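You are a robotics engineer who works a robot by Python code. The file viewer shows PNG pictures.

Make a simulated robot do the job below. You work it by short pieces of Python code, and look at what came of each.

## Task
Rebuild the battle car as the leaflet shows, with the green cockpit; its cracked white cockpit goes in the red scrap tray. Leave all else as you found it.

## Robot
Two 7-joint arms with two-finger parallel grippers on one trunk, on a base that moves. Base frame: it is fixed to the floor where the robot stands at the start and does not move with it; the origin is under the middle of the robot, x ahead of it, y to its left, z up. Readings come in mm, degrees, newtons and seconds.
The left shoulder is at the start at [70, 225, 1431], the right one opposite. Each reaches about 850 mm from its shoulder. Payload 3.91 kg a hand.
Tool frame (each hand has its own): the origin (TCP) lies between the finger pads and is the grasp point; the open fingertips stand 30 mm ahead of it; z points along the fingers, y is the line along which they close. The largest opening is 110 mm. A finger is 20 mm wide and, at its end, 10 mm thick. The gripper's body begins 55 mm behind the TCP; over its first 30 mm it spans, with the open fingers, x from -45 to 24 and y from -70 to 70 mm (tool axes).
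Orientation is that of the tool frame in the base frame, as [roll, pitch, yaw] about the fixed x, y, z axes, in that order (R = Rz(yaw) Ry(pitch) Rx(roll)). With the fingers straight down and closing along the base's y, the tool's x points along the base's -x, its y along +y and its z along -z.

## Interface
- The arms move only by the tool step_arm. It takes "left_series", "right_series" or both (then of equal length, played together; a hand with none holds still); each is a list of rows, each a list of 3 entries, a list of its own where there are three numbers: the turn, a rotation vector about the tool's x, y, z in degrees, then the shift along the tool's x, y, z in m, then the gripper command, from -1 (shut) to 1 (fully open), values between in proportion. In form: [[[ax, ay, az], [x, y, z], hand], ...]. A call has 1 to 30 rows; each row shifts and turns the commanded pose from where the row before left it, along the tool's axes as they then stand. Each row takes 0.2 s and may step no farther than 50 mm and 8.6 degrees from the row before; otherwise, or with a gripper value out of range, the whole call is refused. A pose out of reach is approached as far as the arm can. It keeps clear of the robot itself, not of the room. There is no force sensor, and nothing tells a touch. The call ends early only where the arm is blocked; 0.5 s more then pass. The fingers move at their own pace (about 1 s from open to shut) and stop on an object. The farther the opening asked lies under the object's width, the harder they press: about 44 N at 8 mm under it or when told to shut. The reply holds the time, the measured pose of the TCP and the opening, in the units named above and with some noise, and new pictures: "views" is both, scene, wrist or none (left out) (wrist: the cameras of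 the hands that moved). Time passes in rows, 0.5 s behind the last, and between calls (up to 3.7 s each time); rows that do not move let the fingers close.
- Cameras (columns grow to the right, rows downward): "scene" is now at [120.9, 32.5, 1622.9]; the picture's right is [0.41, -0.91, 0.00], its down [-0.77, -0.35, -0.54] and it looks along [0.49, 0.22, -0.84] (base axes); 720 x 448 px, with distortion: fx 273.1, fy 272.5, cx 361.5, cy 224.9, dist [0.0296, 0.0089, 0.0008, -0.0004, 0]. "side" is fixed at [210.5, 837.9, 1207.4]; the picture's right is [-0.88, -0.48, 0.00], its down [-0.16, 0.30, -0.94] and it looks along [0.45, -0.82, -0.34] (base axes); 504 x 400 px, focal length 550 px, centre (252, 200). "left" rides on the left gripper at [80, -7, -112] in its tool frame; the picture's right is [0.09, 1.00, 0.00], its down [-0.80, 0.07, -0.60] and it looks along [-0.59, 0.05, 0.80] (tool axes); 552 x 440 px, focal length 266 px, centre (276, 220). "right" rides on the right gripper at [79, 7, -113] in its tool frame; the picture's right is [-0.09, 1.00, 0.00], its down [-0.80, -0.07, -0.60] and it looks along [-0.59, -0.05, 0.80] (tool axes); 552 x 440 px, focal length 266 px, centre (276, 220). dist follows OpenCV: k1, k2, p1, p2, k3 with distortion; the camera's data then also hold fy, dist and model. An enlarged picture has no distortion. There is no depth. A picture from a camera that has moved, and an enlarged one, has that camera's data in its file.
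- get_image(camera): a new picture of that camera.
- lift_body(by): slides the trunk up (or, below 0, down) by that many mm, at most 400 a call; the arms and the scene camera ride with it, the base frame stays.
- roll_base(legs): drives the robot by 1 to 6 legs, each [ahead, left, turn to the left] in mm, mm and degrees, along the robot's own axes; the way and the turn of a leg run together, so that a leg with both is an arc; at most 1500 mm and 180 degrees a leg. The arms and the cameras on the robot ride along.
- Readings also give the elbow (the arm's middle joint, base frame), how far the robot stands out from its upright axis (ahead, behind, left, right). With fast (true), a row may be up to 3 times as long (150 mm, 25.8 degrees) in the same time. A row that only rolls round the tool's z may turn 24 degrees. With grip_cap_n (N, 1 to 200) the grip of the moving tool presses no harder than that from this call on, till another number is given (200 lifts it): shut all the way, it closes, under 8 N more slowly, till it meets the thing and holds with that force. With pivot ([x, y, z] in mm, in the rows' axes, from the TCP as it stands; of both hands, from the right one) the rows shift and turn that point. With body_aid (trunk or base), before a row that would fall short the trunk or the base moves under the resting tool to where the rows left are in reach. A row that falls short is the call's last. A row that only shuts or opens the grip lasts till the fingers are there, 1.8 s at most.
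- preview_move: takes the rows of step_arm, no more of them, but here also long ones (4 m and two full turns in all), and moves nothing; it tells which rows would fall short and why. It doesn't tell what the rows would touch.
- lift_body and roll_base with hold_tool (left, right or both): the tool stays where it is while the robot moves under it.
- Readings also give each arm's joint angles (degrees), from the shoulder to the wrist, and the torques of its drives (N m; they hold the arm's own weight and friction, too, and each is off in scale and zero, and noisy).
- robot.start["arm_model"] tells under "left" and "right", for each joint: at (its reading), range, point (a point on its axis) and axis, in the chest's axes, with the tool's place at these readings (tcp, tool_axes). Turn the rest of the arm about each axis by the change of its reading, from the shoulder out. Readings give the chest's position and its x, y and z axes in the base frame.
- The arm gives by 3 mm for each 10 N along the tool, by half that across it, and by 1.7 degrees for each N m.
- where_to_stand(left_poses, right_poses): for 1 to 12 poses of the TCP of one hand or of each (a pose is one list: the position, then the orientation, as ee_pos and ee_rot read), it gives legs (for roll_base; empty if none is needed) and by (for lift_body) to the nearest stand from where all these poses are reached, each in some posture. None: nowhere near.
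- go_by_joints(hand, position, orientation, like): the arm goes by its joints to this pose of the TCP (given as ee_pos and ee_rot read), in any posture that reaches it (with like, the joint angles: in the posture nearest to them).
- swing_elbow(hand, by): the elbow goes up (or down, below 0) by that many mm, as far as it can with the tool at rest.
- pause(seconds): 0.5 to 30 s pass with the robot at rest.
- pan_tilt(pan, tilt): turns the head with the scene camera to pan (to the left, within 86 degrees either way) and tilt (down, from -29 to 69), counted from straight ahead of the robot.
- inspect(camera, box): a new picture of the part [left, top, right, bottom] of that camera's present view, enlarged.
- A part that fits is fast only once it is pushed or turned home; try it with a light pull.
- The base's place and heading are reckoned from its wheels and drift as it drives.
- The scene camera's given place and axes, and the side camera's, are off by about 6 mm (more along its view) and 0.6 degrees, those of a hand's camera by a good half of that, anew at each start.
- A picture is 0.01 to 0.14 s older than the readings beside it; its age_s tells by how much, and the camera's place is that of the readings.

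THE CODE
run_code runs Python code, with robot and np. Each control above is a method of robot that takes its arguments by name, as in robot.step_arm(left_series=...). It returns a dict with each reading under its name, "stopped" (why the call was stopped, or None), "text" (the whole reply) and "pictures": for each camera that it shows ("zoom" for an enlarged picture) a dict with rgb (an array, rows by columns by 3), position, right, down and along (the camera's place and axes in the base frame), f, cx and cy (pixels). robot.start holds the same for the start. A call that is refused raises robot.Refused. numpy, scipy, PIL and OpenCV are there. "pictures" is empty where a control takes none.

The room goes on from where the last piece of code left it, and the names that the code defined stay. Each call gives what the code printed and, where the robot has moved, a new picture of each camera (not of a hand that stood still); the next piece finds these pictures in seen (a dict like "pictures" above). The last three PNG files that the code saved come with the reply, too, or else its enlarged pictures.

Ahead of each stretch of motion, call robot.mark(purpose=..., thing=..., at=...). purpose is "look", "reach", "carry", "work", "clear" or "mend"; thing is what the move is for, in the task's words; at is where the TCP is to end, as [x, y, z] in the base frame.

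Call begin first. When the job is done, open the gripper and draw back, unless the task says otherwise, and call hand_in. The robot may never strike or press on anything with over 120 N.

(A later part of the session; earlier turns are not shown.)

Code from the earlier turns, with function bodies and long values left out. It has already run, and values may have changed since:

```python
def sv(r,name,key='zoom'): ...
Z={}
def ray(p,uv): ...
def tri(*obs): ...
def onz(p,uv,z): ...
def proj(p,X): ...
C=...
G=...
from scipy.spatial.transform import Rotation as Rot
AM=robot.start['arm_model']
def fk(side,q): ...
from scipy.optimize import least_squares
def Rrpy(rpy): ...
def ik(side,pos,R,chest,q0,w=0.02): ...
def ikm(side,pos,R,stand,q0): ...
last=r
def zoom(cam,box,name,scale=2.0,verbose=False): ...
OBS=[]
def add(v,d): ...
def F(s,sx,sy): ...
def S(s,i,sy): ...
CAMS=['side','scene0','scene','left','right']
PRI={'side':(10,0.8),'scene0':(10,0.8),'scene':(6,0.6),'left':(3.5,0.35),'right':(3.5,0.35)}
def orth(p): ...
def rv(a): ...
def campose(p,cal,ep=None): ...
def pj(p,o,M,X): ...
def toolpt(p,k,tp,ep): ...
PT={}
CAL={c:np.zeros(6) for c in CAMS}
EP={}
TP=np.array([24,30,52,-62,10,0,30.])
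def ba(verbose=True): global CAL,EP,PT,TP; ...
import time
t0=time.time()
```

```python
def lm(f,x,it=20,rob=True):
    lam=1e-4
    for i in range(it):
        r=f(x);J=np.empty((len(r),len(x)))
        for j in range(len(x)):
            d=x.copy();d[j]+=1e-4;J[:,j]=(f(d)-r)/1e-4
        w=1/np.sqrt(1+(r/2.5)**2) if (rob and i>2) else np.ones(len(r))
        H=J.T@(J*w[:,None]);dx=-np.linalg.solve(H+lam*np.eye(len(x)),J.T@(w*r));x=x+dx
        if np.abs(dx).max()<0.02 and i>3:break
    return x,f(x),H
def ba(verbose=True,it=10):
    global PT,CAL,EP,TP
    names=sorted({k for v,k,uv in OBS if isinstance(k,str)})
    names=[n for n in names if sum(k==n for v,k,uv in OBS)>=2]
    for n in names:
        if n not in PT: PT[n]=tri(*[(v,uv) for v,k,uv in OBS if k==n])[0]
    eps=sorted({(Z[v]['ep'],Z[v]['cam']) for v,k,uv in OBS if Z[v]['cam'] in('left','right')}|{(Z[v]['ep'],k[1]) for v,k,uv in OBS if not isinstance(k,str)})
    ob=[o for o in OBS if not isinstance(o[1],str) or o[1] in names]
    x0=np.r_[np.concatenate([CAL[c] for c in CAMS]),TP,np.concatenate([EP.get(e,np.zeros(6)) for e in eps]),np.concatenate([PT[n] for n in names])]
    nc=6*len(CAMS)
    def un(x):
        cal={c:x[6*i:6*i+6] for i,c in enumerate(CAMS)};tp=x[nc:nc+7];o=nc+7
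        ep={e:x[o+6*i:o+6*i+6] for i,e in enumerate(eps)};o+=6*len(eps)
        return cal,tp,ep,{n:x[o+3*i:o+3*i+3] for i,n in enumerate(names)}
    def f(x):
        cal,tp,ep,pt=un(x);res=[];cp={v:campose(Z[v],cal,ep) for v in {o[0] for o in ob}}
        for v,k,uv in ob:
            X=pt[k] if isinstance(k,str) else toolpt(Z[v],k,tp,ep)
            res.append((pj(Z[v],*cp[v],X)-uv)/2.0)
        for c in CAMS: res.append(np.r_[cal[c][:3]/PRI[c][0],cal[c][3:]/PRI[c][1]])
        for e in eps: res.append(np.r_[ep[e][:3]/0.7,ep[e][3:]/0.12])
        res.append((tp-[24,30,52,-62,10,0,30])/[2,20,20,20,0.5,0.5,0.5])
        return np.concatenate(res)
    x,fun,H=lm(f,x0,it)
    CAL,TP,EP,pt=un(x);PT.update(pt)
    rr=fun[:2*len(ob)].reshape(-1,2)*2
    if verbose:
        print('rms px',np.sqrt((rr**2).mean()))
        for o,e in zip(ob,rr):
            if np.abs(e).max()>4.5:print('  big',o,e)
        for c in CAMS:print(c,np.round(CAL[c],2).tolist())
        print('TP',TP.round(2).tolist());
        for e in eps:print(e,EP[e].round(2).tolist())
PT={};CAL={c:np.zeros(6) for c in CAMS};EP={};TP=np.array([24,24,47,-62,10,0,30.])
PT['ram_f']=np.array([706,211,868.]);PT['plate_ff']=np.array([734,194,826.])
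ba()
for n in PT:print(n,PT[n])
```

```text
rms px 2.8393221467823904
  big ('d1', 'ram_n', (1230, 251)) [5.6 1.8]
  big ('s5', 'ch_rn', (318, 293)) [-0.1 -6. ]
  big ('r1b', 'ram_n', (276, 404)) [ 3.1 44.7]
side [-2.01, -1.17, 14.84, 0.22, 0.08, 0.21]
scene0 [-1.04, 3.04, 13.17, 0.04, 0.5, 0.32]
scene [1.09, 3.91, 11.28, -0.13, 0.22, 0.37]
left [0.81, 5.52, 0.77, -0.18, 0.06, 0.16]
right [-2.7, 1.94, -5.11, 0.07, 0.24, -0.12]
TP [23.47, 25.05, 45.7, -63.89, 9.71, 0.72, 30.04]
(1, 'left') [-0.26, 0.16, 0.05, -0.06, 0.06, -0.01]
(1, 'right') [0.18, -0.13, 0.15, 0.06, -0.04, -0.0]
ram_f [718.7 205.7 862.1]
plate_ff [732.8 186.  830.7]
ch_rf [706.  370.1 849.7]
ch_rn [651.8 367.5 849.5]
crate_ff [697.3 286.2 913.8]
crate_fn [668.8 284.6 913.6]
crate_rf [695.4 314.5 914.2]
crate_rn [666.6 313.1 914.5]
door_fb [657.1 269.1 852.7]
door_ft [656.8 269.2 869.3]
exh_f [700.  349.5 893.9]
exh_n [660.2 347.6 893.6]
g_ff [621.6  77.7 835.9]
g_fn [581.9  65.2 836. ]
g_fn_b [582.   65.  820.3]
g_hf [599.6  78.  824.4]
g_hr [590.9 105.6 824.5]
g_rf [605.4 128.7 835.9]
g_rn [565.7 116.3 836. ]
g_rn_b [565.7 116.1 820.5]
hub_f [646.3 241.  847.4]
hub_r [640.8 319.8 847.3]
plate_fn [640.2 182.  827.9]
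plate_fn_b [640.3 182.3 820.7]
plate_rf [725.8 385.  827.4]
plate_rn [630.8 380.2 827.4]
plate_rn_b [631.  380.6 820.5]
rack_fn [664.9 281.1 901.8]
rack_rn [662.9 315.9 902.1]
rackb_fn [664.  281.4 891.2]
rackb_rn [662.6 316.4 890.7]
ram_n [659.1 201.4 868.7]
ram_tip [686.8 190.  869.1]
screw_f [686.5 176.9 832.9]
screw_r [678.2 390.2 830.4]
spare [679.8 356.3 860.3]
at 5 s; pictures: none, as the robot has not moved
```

```python
OBS=[o for o in OBS if (o[0],o[1]) not in(('r1b','ram_n'),('s5','ch_rn'))]
ba(it=6)
def carframe():
    d=PT['plate_fn']-PT['plate_rn'];h1=np.degrees(np.arctan2(d[1],d[0]))
    d=PT['ch_rf']-PT['ch_rn'];h2=np.degrees(np.arctan2(d[1],d[0]))-90
    rear=(PT['ch_rf']+PT['ch_rn'])/2;d=PT['ram_tip']-rear;h3=np.degrees(np.arctan2(d[1],d[0]))
    print('headings',h1,h2,h3)
    u=np.array([np.cos(np.radians(h1)),np.sin(np.radians(h1)),0]);v=np.array([-u[1],u[0],0])
    return rear,u,v,h1
O,U,V,HC=carframe()
print(O)
for n in PT:
    if not n.startswith('g_'):q=PT[n]-O;print(n,np.array([q@U,q@V,q[2]]))
def pose(side,r=None):
    r=r or last;return np.array(r[side+'_ee_pos'],float),Rrpy(r[side+'_ee_rot'])
CMD={s:(pose(s)[0],pose(s)[1],110.) for s in('left','right')}
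def Rdown(yaw):return Rrpy([180,0,yaw])
def ease(n,a=0.3):
    t=(np.arange(n)+0.5)/n;v=np.minimum(1,np.minimum(t,1-t)/a);return np.cumsum(v)/v.sum()
def bez(P,s):
    P=[np.array(p,float) for p in P]
    while len(P)>1:P=[a+(b-a)*s for a,b in zip(P[:-1],P[1:])]
    return P[0]
def path(start,ctrl,R1=None,w1=None,n=10,turn=(0,1),wspan=(0,1),a=0.3):
    p0,R0,w0=start;R1=R0 if R1 is None else R1;w1=w0 if w1 is None else w1
    ss=np.linspace(0,1,200);pp=np.array([bez([p0]+list(ctrl),s) for s in ss]);L=np.r_[0,np.cumsum(np.linalg.norm(np.diff(pp,axis=0),axis=1))]+ss*1e-6
    dr=Rot.from_matrix(R0.T@R1).as_rotvec();out=[]
    for e in ease(n,a):
        s=np.interp(e*L[-1],L,ss);k=np.clip((e-turn[0])/(turn[1]-turn[0]),0,1);g=np.clip((e-wspan[0])/(wspan[1]-wspan[0]),0,1)
        out.append((bez([p0]+list(ctrl),s),R0@Rot.from_rotvec(dr*k).as_matrix(),w0+(w1-w0)*g))
    return out
def rows(side,seq):
    p,R,w=CMD[side];out=[]
    for p1,R1,w1 in seq:
        out.append([np.degrees(Rot.from_matrix(R.T@R1).as_rotvec()).tolist(),(R.T@(p1-p)/1000).tolist(),float(np.clip(w1/55-1,-1,1))]);p,R=p1,R1
    return out
def mk(left,right):
    kw={}
    if left and right:
        n=max(len(left),len(right));left=left+[left[-1]]*(n-len(left));right=right+[right[-1]]*(n-len(right))
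    if left:kw['left_series']=rows('left',left)
    if right:kw['right_series']=rows('right',right)
    return kw
def prev(left=None,right=None):
    kw=mk(left,right)
    for k,v in kw.items():print(k,len(v),'max step',max(np.linalg.norm(x[1]) for x in v)*1000,max(np.linalg.norm(x[0]) for x in v))
    print(robot.preview_move(**kw)['text'])
EPN=1
def go(left=None,right=None,**k):
    global last,EPN
    r=robot.step_arm(**mk(left,right),**k);last={**last,**r};EPN+=1
    for s,q in(('left',left),('right',right)):
        if q:
            CMD[s]=q[-1];p,R=pose(s)
            print(s,'pos',p,'err',p-q[-1][0],'rot',last[s+'_ee_rot'],'roterr',np.degrees(Rot.from_matrix(R@q[-1][1].T).as_rotvec()).round(2).tolist(),'w',last[s+'_width'],'\n  q',last[s+'_joint angles'],'\n  tau',last[s+'_joint torques'])
    print('t',r['t'],'stopped',r['stopped'],'chest',r['chest position'])
    extra=[l for l in r['text'].split('\n') if l.split(':')[0] not in r];print(extra)
    return r
_z=zoom
def zoom(cam,box,name,scale=2.0):
    p=_z(cam,box,name,scale);p['ep']=EPN;return p
def car(u,v,z):return O+U*u+V*v+np.array([0,0,z])
gs=car(90,0,34.5);print('shell grasp',gs)
Lp=path(CMD['left'],[[640,500,985],gs+[0,60,95],gs+[0,0,75]],Rdown(HC+180),78,n=17,a=0.25)
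Rp=path(CMD['right'],[car(255,-10,115)],Rdown(HC),62,n=17,a=0.25)
print(Rp[-1][0])
prev(Lp,Rp)
```

```text
rms px 0.9037003577639506
side [-2.15, -0.81, 14.95, 0.24, 0.09, 0.22]
scene0 [-1.55, 2.82, 13.21, 0.03, 0.52, 0.3]
scene [1.47, 4.0, 11.38, -0.13, 0.18, 0.35]
left [0.81, 5.49, 0.83, -0.19, 0.06, 0.16]
right [-2.72, 1.92, -5.04, 0.06, 0.25, -0.12]
TP [23.44, 25.06, 45.71, -63.81, 9.71, 0.69, 30.03]
(1, 'left') [-0.24, 0.18, 0.0, -0.07, 0.05, -0.01]
(1, 'right') [0.16, -0.15, 0.21, 0.08, -0.03, 0.0]
headings -87.27407770350628 -87.3105081904325 -87.47235174308636
[678.9 369.  849.8]
ram_f [165.3  30.3  14.6]
plate_ff [185.3  44.4 -17.9]
ch_rf [ 0.  27.1  0.1]
ch_rn [ -0.  -27.1  -0.1]
crate_ff [83.4 14.4 64.2]
crate_fn [ 83.6 -14.1  64. ]
crate_rf [55.1 13.8 64.6]
crate_rn [ 55.1 -15.   64.9]
door_fb [ 98.6 -26.6   3.1]
door_ft [ 98.4 -26.8  19.7]
exh_f [20.3 20.  44.2]
exh_n [ 20.4 -19.7  43.9]
hub_f [126.1 -38.6  -2.3]
hub_r [ 47.2 -40.4  -2.4]
plate_fn [184.8 -47.5 -21.7]
plate_fn_b [184.5 -47.4 -28.9]
plate_rf [-13.9  47.5 -22.2]
plate_rn [-13.6 -47.5 -22.2]
plate_rn_b [-14.  -47.3 -29.2]
rack_fn [ 86.9 -18.2  52.2]
rack_rn [ 52.1 -18.5  52.4]
rackb_fn [ 86.6 -19.   41.6]
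rackb_rn [ 51.6 -18.8  41.1]
ram_n [165.7 -27.3  19.4]
ram_tip [179.   -0.6  19.5]
screw_f [192.1  -1.7 -16.5]
screw_r [-21.3   0.2 -19.2]
spare [12.6  0.3 10.7]
shell grasp [683.1 279.1 884.3]
[681.  113.8 964.8]
left_series 17 max step 26.838534417668484 8.012257689848107
right_series 17 max step 6.054424619191515 6.081301026224042
right hand would fall short: row 3, 4, 5, 6, 7, 8, 9, 10, 11, 12, 13, 14, 15 (row 3: the arm would meet the robot's body; short by 4.0 mm and 4.0 degrees; another posture of the arm reaches the last pose; with body_aid the robot looks for a place from which the rows are in reach)
at 5 s; pictures: scene, side
```

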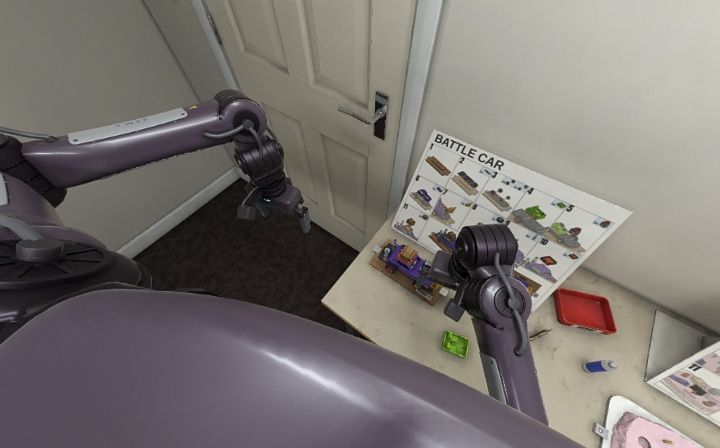

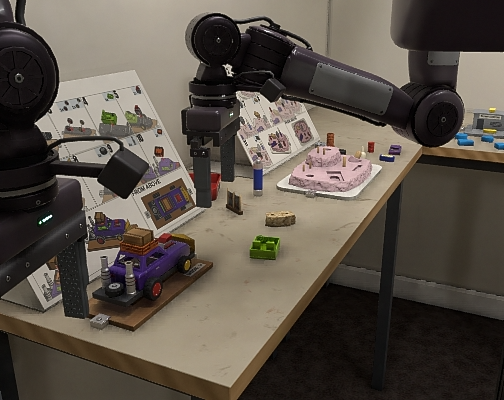

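```python
def green():
    c=(PT['g_fn']+PT['g_ff']+PT['g_rn']+PT['g_rf'])/4;d=PT['g_fn']+PT['g_ff']-PT['g_rn']-PT['g_rf'];h=np.degrees(np.arctan2(d[1],d[0]))
    u=np.array([np.cos(np.radians(h)),np.sin(np.radians(h)),0]);v=np.array([-u[1],u[0],0])
    print('green',c,h)
    for n in PT:
        if n.startswith('g_'):q=PT[n]-c;print(' ',n,np.array([q@u,q@v,q[2]]))
    return c,u,v,h
GC,GU,GV,HG=green()
Rp=path(CMD['right'],[[640,80,955]],Rdown(HC+180),62,n=17,a=0.25)
prev(Lp,Rp)
Rc=Rdown(HC+180);Rg=Rdown(HG+180);Rt=Rdown(112)
sv_=CMD['left']
seq=[Rp[-1],(car(75,0,100),Rc,62),(car(75,0,34),Rc,62),(car(75,0,110),Rc,42),(np.array([861,-105,950.]),Rt,42),(np.array([861,-105,857.]),Rt,42),(np.array([861,-105,950.]),Rt,42),(GC+[0,0,100],Rg,62),(GC+[0,0,18],Rg,62),(GC+[0,0,110],Rg,62),(car(75,0,100),Rc,62),(car(75,0,34),Rc,62)]
lseq=[(car(-130,0,110),Rc,78)]*len(seq)
prev(lseq,seq)
```

```text
green [593.6  97.1 836.1] -72.33479270387282
  g_ff [26.8 20.8  0. ]
  g_fn [ 26.7 -20.8   0. ]
  g_fn_b [ 26.9 -20.7 -15.6]
  g_hf [ 19.8  -0.1 -11.4]
  g_hr [ -9.1  -0.1 -11.3]
  g_rf [-26.7  20.8  -0.1]
  g_rn [-26.8 -20.8   0. ]
  g_rn_b [-26.7 -20.8 -15.4]
left_series 17 max step 26.838534417668484 8.012257689848107
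right_series 17 max step 7.584239633576503 8.020116457888406
every row is in reach
left_series 12 max step 152.20906408486067 102.27411286453162
right_series 12 max step 437.2827973301624 102.3744277271637
right hand would fall short: row 3, 12 (row 3: the arm would meet the robot's body; short by 54.0 mm and 0.0 degrees; another posture of the arm reaches the last pose; with body_aid the robot looks for a place from which the rows are in reach)
at 5 s; pictures: scene, side
```

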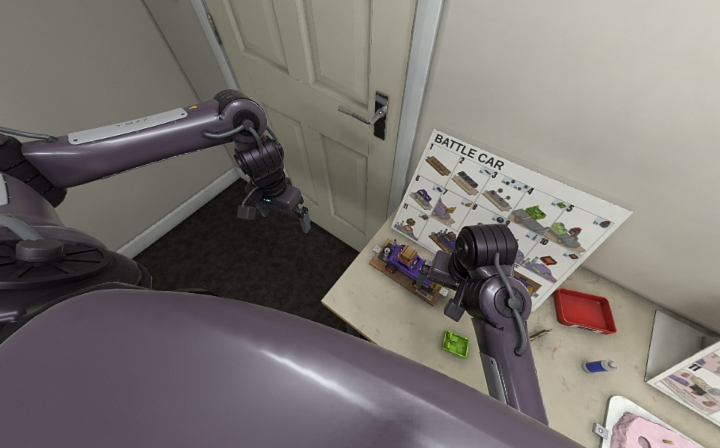

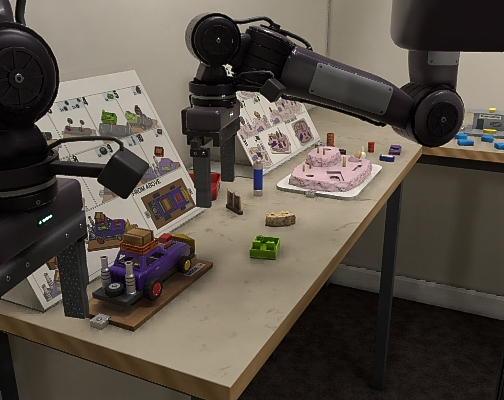

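```python
for park in(car(-170,0,110),car(-220,0,110),np.array([547,584,972.])):
    lseq=[(park,Rc,78)]*len(seq);print(park)
    prev(lseq,seq)
```

```text
[670.8 538.8 959.8]
left_series 12 max step 132.36659701512679 102.27411286453162
right_series 12 max step 437.2827973301624 102.3744277271637
right hand would fall short: row 3, 12 (row 3: the arm would meet the robot's body; short by 54.0 mm and 0.0 degrees; another posture of the arm reaches the last pose; with body_aid the robot looks for a place from which the rows are in reach)
[668.4 588.7 959.8]
left_series 12 max step 122.32155176045093 102.27411286453162
right_series 12 max step 437.2827973301624 102.3744277271637
right hand would fall short: row 3, 12 (row 3: the arm would meet the robot's body; short by 54.0 mm and 0.0 degrees; another posture of the arm reaches the last pose; with body_aid the robot looks for a place from which the rows are in reach)
[547. 584. 972.]
left_series 12 max step 0.5385164807134671 102.27411286453162
right_series 12 max step 437.2827973301624 102.3744277271637
right hand would fall short: row 3, 12 (row 3: the arm would meet the robot's body; short by 54.0 mm and 0.0 degrees; another posture of the arm reaches the last pose; with body_aid the robot looks for a place from which the rows are in reach)
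at 5 s; pictures: scene, side
```

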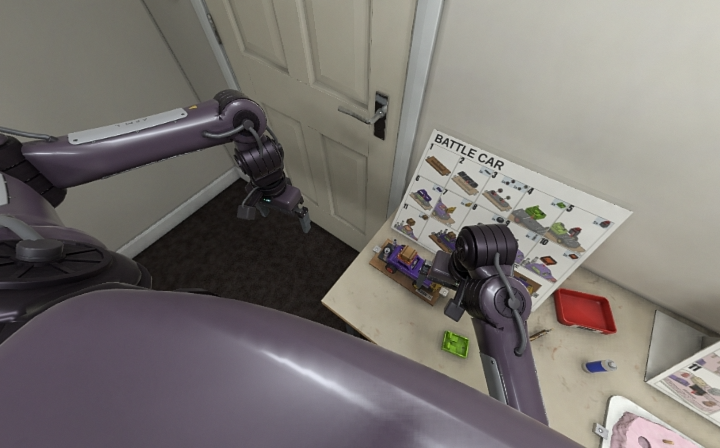

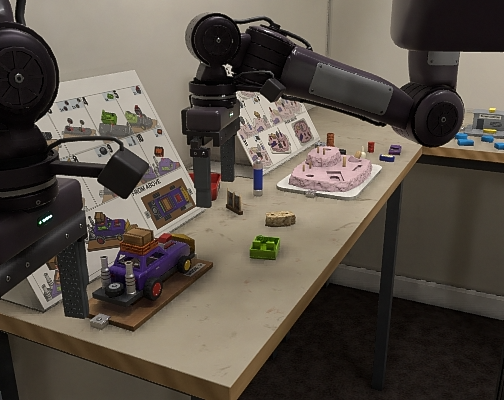

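```python
CH=np.array(last['chest position']);RB=np.array(last['chest axes']).T
def ike(side,pos,R,q0,ez):
    rg=np.array(AM[side]['range']);pl=RB.T@(pos-CH);Rl=RB.T@R
    def f(q):
        p,Rq,pts=fk(side,q)
        return np.r_[p-pl,np.degrees(Rot.from_matrix(Rq@Rl.T).as_rotvec())*3,0.1*((RB@pts[3]+CH)[2]-ez)]
    s=least_squares(f,np.clip(q0,rg[:,0]+3,rg[:,1]-3),bounds=(rg[:,0]+1,rg[:,1]-1))
    return s.x,np.linalg.norm(s.fun[:6]),RB@fk(side,s.x)[2][3]+CH
for nm,(p,R,w) in(('now',CMD['right']),('wait',seq[0]),('car hi',seq[1]),('car',seq[2]),('tray',seq[5]),('green',seq[8])):
    print(nm);q=np.array([20,30,-60,100,-50,-70,90.])
    for ez in(1200,1160,1120,1090,1060):
        q,e,el=ike('right',p,R,q,ez);print('  ',q.round(0),round(e,1),el.round(0))
```

```text
now
   [  -7.  -12.  -16.  115.  -33. -114.   45.] 2.3 [ 353.   -3. 1048.]
   [  -7.  -11.  -16.  115.  -31. -114.   44.] 1.7 [ 355.   -7. 1047.]
   [  -7.  -10.  -17.  115.  -29. -114.   43.] 1.1 [ 357.  -10. 1046.]
   [  -6.  -10.  -18.  115.  -28. -114.   43.] 0.7 [ 359.  -13. 1045.]
   [  -6.   -9.  -18.  115.  -26. -114.   42.] 0.2 [ 360.  -16. 1045.]
wait
   [   1.   27.  -41.  121.   57. -114.   92.] 2.4 [ 439. -176. 1067.]
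   [   1.   26.  -40.  121.   56. -114.   92.] 1.7 [ 437. -174. 1065.]
   [   0.   25.  -39.  121.   55. -114.   92.] 1.0 [ 434. -172. 1064.]
   [  -0.   25.  -39.  121.   54. -114.   93.] 0.5 [ 432. -171. 1063.]
   [  -2.   23.  -36.  121.   50. -113.   94.] 0.0 [ 422. -166. 1060.]
car hi
   [  30.   -5.  -59.   77.   71. -114.   89.] 0.9 [ 528.   21. 1089.]
   [  30.   -5.  -58.   78.   71. -114.   89.] 0.6 [ 528.   21. 1088.]
   [  30.   -5.  -58.   78.   70. -114.   89.] 0.3 [ 527.   20. 1088.]
   [  30.   -5.  -58.   78.   70. -114.   89.] 0.0 [ 527.   20. 1088.]
   [  15.  -10.  -34.   88.    0. -106.  138.] 0.0 [ 458.   23. 1061.]
car
   [ 23. -18. -44.  61.  83. -94.  66.] 1.2 [ 477.   72. 1088.]
   [ 23. -18. -44.  62.  83. -94.  66.] 0.7 [ 477.   71. 1087.]
   [ 23. -18. -44.  62.  83. -94.  66.] 0.3 [ 477.   71. 1087.]
   [ 23. -18. -44.  62.  83. -94.  66.] 0.0 [ 477.   70. 1086.]
   [ 15.  -9. -40.  78.  24. -96. 119.] 0.0 [ 457.   19. 1060.]
tray
   [ 47.  45. -55.  56. -74. -24. 171.] 0.1 [ 605. -211. 1196.]
   [ 37.  39. -30.  53. -78. -41. 162.] 0.0 [ 587. -196. 1160.]
   [ 30.  28.  -2.  53. -79. -65. 148.] 0.0 [ 566. -161. 1120.]
   [ 25.  17.  19.  58. -68. -83. 127.] 0.0 [ 543. -119. 1090.]
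   [ 18.   6.  19.  72.   0. -91.  63.] 0.0 [ 502.  -73. 1063.]
green
   [-22.   9. -21. 114.   0. -91. 110.] 0.7 [ 308. -124. 1057.]
   [-21.   9. -21. 114.   0. -91. 110.] 0.5 [ 308. -124. 1057.]
   [-21.   9. -21. 114.   0. -91. 110.] 0.3 [ 308. -124. 1056.]
   [-21.   9. -21. 114.   0. -91. 110.] 0.2 [ 309. -124. 1056.]
   [-21.   9. -21. 114.   0. -91. 110.] 0.0 [ 309. -124. 1056.]
at 5 s; pictures: none, as the robot has not moved
```

```python
B0=np.array(last['robot x, y, heading'])
def virt(sq,dx,dy,dth,dz):
    Rz=rv([0,0,dth]);c=np.array([B0[0],B0[1],0])
    return [(c+Rz.T@(p-c-np.array([dx,dy,dz])),Rz.T@R,w) for p,R,w in sq]
def pv(left=None,right=None):
    return robot.preview_move(**mk(left,right))['text']
wait=(np.array([640,80,955.]),Rc,62)
seqR=[wait,(car(75,0,100),Rc,62),(car(75,0,34),Rc,62),(car(55,-10,22),Rc,62),(car(75,0,110),Rc,42),(np.array([861,-105,950.]),Rt,42),(np.array([861,-105,850.]),Rt,42),(np.array([861,-105,950.]),Rt,42),(GC+[0,0,100],Rg,62),(GC+[0,0,12],Rg,62),(GC+[0,0,110],Rg,62),(car(75,0,100),Rc,62),(car(75,0,30),Rc,62)]
seqL=[(car(90,0,110),Rc,78),(car(90,0,28),Rc,78),(car(90,0,125),Rc,78),(car(-150,0,125),Rc,78),(car(90,0,125),Rc,78),(car(90,0,28),Rc,78)]
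for d in([0,0,8,0],[0,0,12,0],[0,0,16,0],[0,0,20,0],[-20,30,10,0],[0,0,0,-40],[0,0,0,-60]):
    a=virt(seqR,*d);b=virt(seqL,*d)
    print(d,'R:',pv(None,a)[:200]);print('    L:',pv(b,[a[0]]*len(b))[:200])
```

```text
[0, 0, 8, 0] R: every row is in reach
    L: every row is in reach
[0, 0, 12, 0] R: every row is in reach
    L: every row is in reach
[0, 0, 16, 0] R: every row is in reach
    L: every row is in reach
[0, 0, 20, 0] R: every row is in reach
    L: every row is in reach
[-20, 30, 10, 0] R: every row is in reach
    L: every row is in reach
[0, 0, 0, -40] R: right hand would fall short: row 1, 2, 3, 4, 12, 13 (row 1: joint 6 at its end (1 is at the shoulder); short by 16.0 mm and 17.0 degrees; another posture of the arm reaches the last pose; with body_ai
    L: right hand would fall short: row 1, 2, 3, 4 (row 1: joint 6 at its end (1 is at the shoulder); short by 16.0 mm and 17.0 degrees; another posture of the arm reaches the last pose; with body_aid the ro
[0, 0, 0, -60] R: right hand would fall short: row 1, 2, 3, 4, 5, 6, 9, 11, 12, 13 (row 1: joint 6 at its end (1 is at the shoulder); short by 60.0 mm and 58.0 degrees; another posture of the arm reaches the last pose;
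    L: right hand would fall short: row 1, 2, 3, 4, 5, 6 (row 1: joint 6 at its end (1 is at the shoulder); short by 60.0 mm and 58.0 degrees; another posture of the arm reaches the last pose; with body_aid
at 5 s; pictures: scene, side
```

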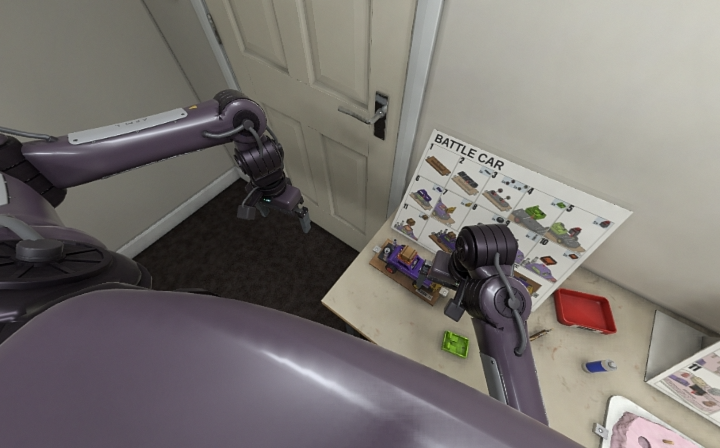

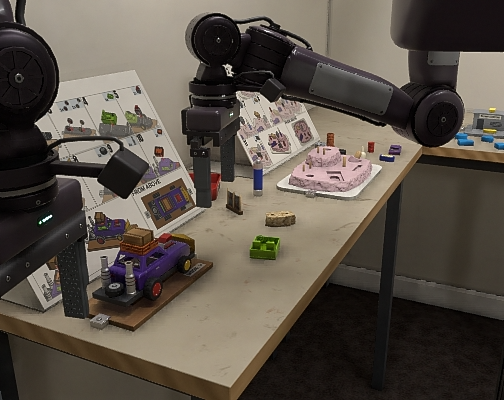

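```python
a=[virt([CMD['right']],0,0,t,0)[0] for t in(3,6,9,12)];b=[virt([CMD['left']],0,0,t,0)[0] for t in(3,6,9,12)]
print(pv(b,a))
Rp=path(CMD['right'],[[640,80,950]],Rdown(HC+180),62,n=17,a=0.25)
print(pv(b+virt(Lp,0,0,12,0),a+virt(Rp,0,0,12,0)))
```

```text
every row is in reach
every row is in reach
at 5 s; pictures: scene, side
```

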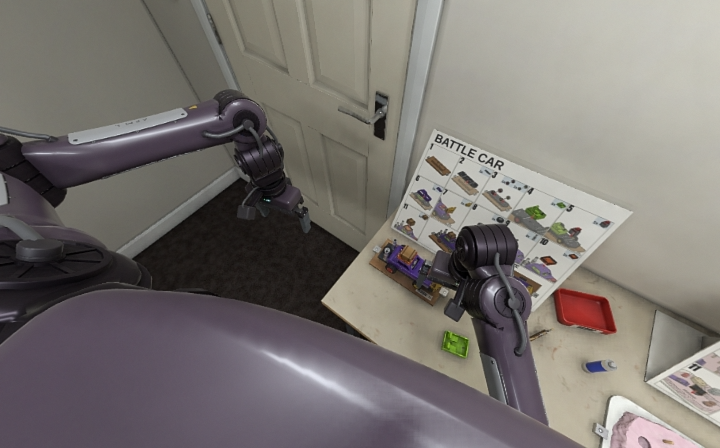

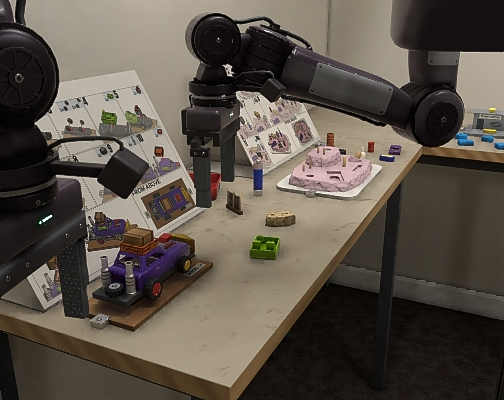

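```python
robot.mark(purpose='reach',thing='battle car',at=[547,584,972])
r=robot.roll_base(legs=[[0,0,12]],hold_tool='both');print(r['text']);last={**last,**r};EPN+=1
CMD={s:(pose(s)[0],pose(s)[1],110.) for s in('left','right')}
Lp=path(CMD['left'],[[640,500,985],gs+[0,60,95],gs+[0,0,75]],Rdown(HC+180),78,n=17,a=0.25)
Rp=path(CMD['right'],[[640,80,950]],Rdown(HC+180),62,n=17,a=0.25)
prev(Lp,Rp)
print(pv([(car(-150,0,125),Rc,78)]*len(seqR),seqR))
```

```text
t: 6.9
left_ee_pos: [544.6, 587.8, 971.1]
left_ee_rot: [-179.9, 0.0, -164.9]
left_width: 109.9
left_joint angles: [65.6, 54.8, -77.2, 97.5, -84.3, -14.7, 118.2]
left_joint torques: [14.14, 2.75, 7.43, 2.06, -0.03, 0.15, 0.06]
left_elbow: [268.1, 654.2, 1268.9]
right_ee_pos: [633.9, 177.6, 968.9]
right_ee_rot: [179.9, -0.3, -164.4]
right_width: 110.0
right_joint angles: [-12.1, 6.1, -19.4, 125.2, 4.9, -111.7, 27.4]
right_joint torques: [4.35, -1.28, 0.4, 7.45, -0.04, 0.09, -0.02]
right_elbow: [396.5, -75.8, 1044.3]
trunk travel left (down, up): [-837.0, 103.0]
robot x, y, heading: [259.7, 133.7, 27.5]
stands out: [530.0, 265.0, 533.0, 312.0]
chest position: [263.8, 138.5, 1342.1]
chest axes: [[0.8889, 0.4581, -0.0031], [-0.4581, 0.8889, -0.0011], [0.0023, 0.0024, 1.0]]
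head pan, tilt: [24.2, 57.3]
left_series 17 max step 27.210970083231434 8.020091786313996
right_series 17 max step 7.802772842518225 8.059266285506515
every row is in reach
every row is in reach
at 7 s; pictures: scene, side
```

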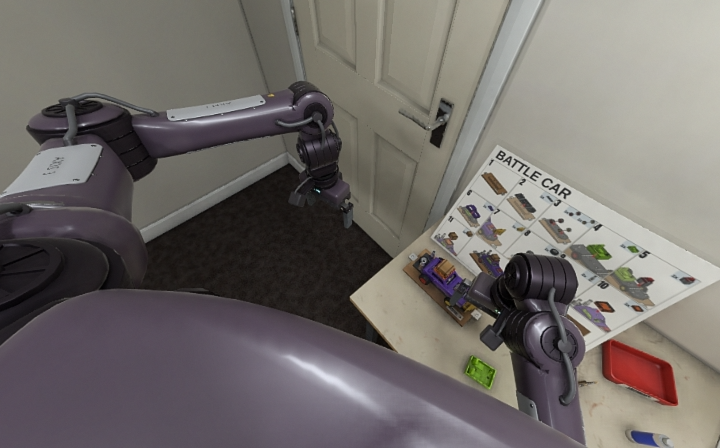

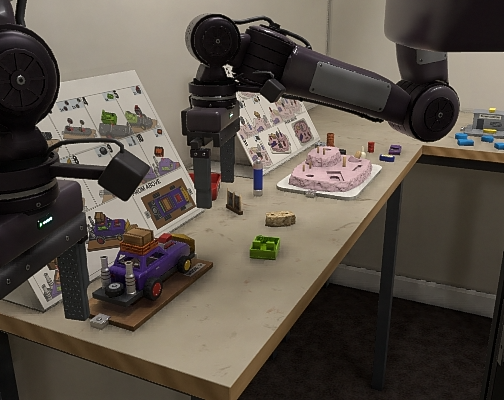

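```python
robot.mark(purpose='reach',thing='purple body shell of the battle car',at=(gs+[0,0,75]).round().tolist())
r=go(Lp,Rp)
```

```text
left pos [680.9 275.7 960.5] err [-2.2 -3.4  1.2] rot [-179.7, -0.1, 93.0] roterr [0.08, 0.3, 0.27] w 77.9 
  q [90.0, -3.3, -112.9, 78.5, -67.7, 4.5, 58.4] 
  tau [16.61, 0.37, 6.85, -1.04, 0.04, 0.08, 0.05]
right pos [638.   77.2 949.9] err [-2.  -2.8 -0.1] rot [179.9, 0.1, 92.7] roterr [-0.1, -0.1, -0.03] w 61.7 
  q [-23.2, 17.0, -13.7, 131.2, 34.5, -106.9, 100.9] 
  tau [2.44, 1.41, 1.55, 7.33, -0.09, 0.03, 0.0]
t 11.4 stopped None chest [264.6, 135.6, 1341.9]
[]
at 11 s; pictures: scene, right, left, side
```

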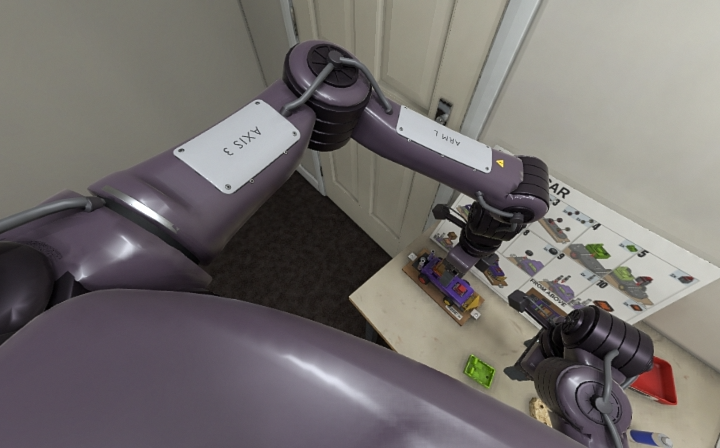

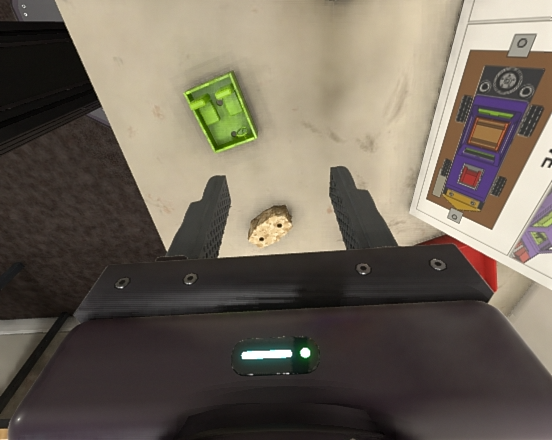

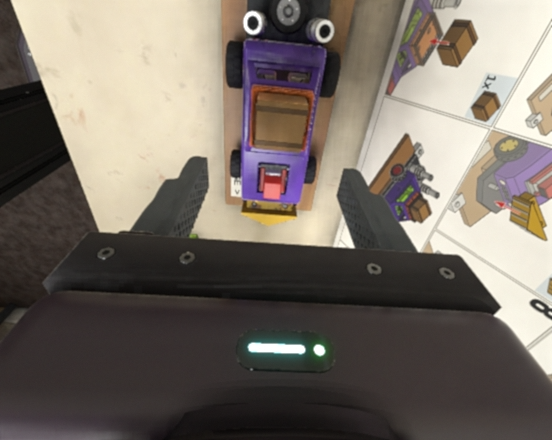

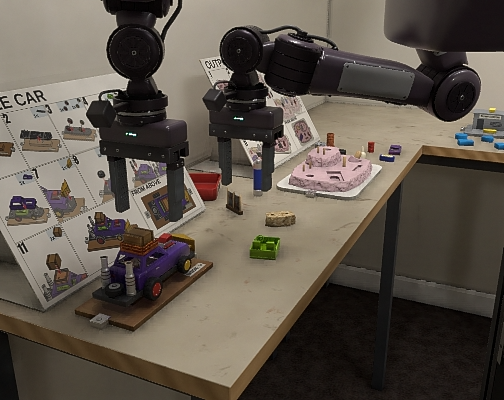

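```python
print(last['robot x, y, heading'],last['chest axes'])
p=zoom('left',[180,0,380,125],'l2a',2.5)
p=zoom('left',[180,100,380,240],'l2b',2.5)
p=zoom('side',[70,130,230,340],'d7',3)
```

```text
[259.7, 133.6, 27.4] [[0.8891, 0.4577, -0.003], [-0.4577, 0.8891, 0.0011], [0.0032, 0.0004, 1.0]]
at 11 s; pictures: l2a.png, l2b.png, d7.png
```

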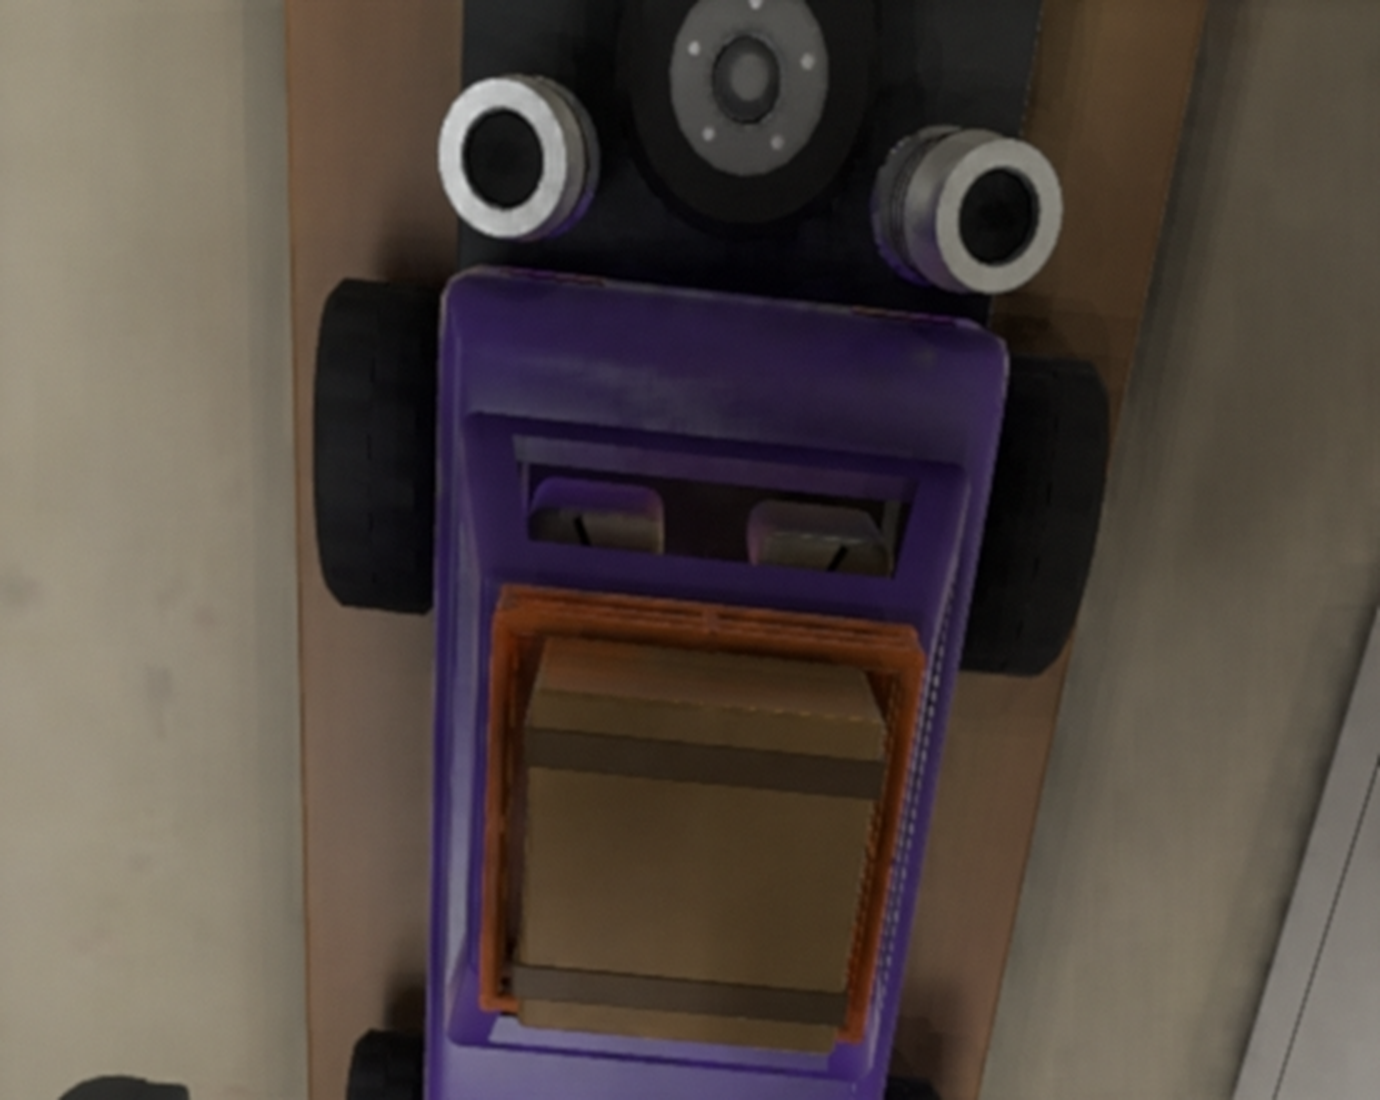

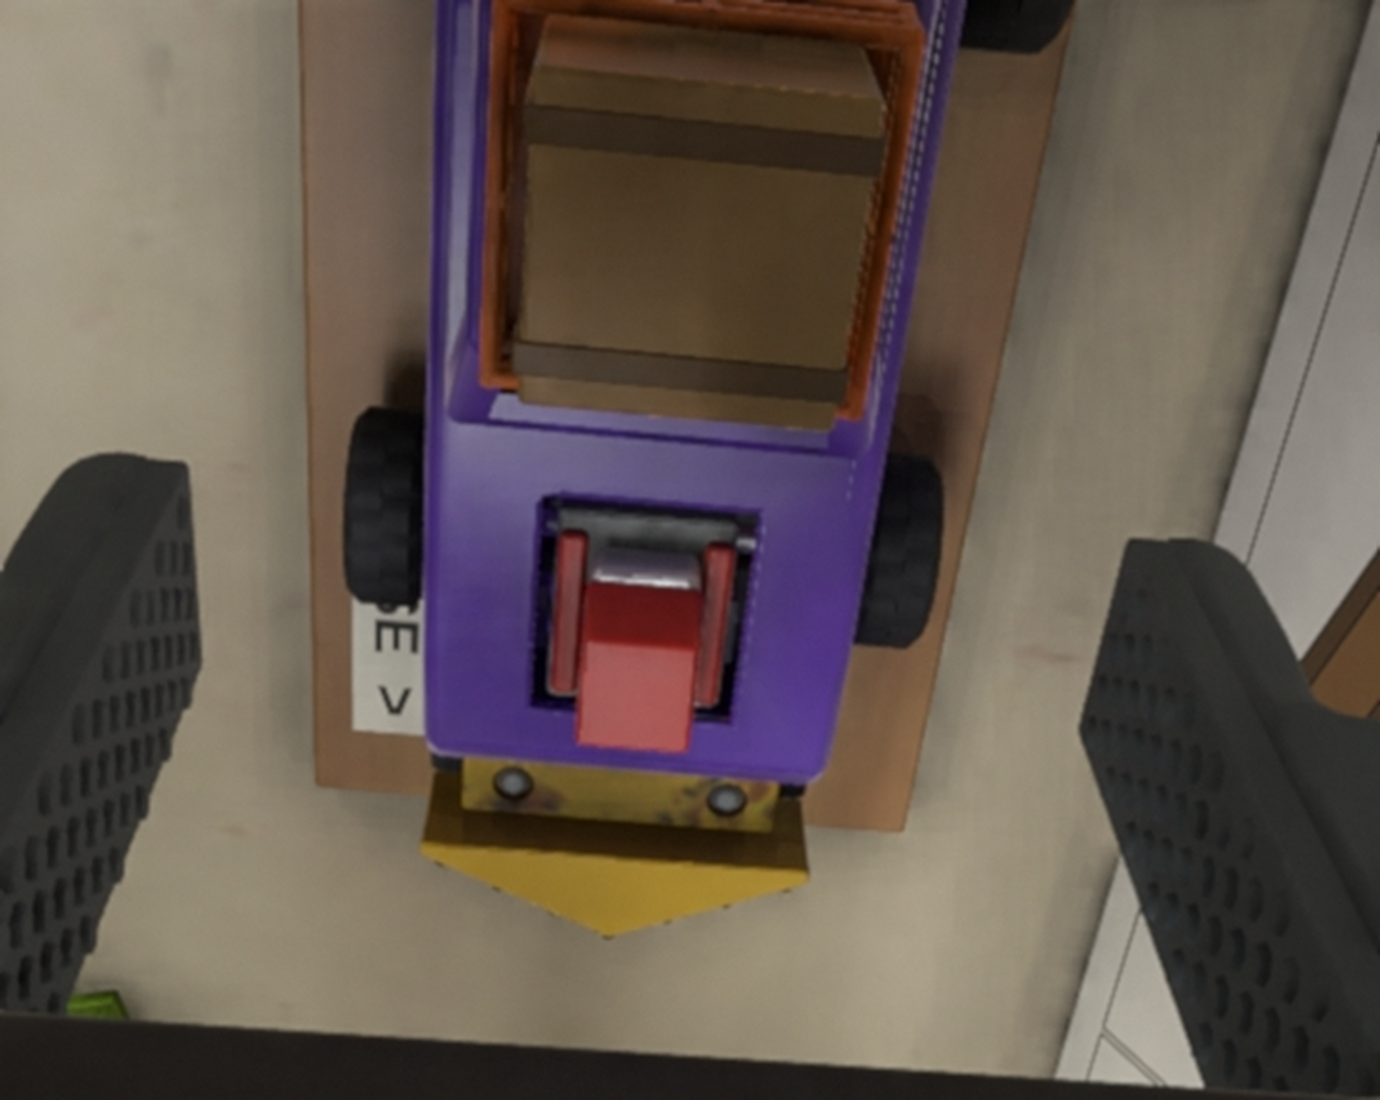

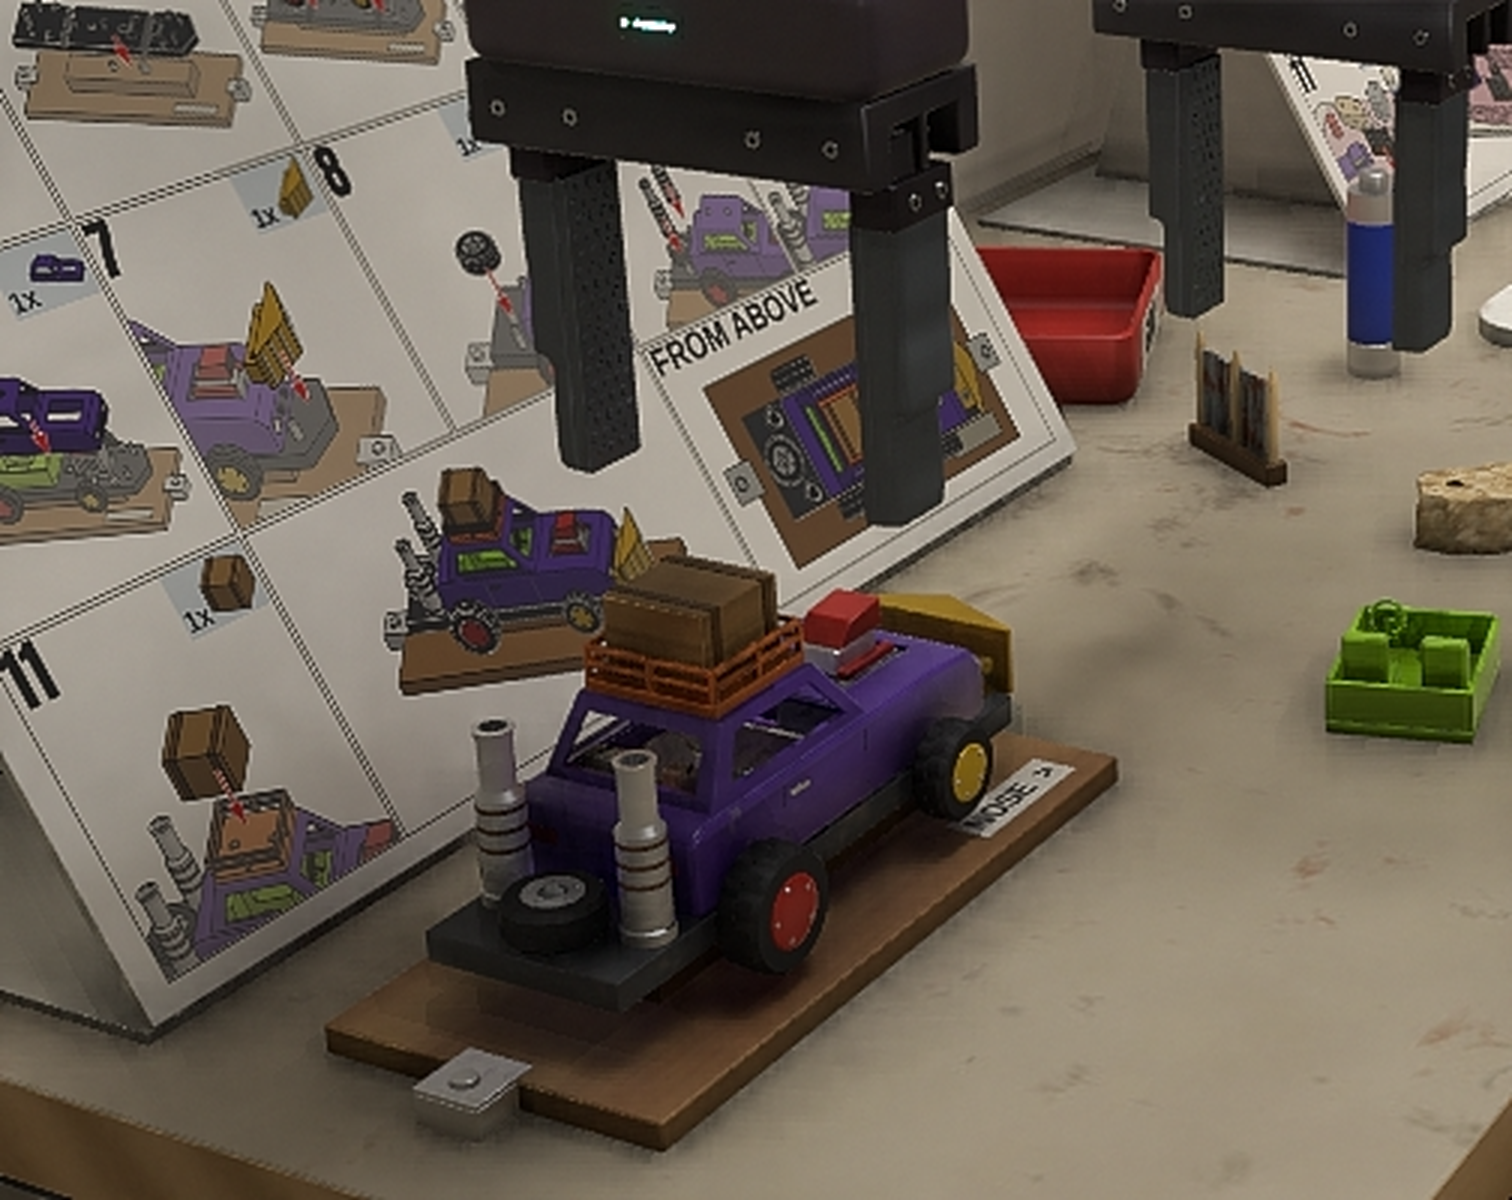

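```python
p=zoom('right',[160,60,285,160],'r2a',2.5)
p=zoom('scene',[395,240,505,330],'s7',2)
p=zoom('side',[195,95,305,270],'d8',3)
```

```text
at 11 s; pictures: r2a.png, s7.png, d8.png
```

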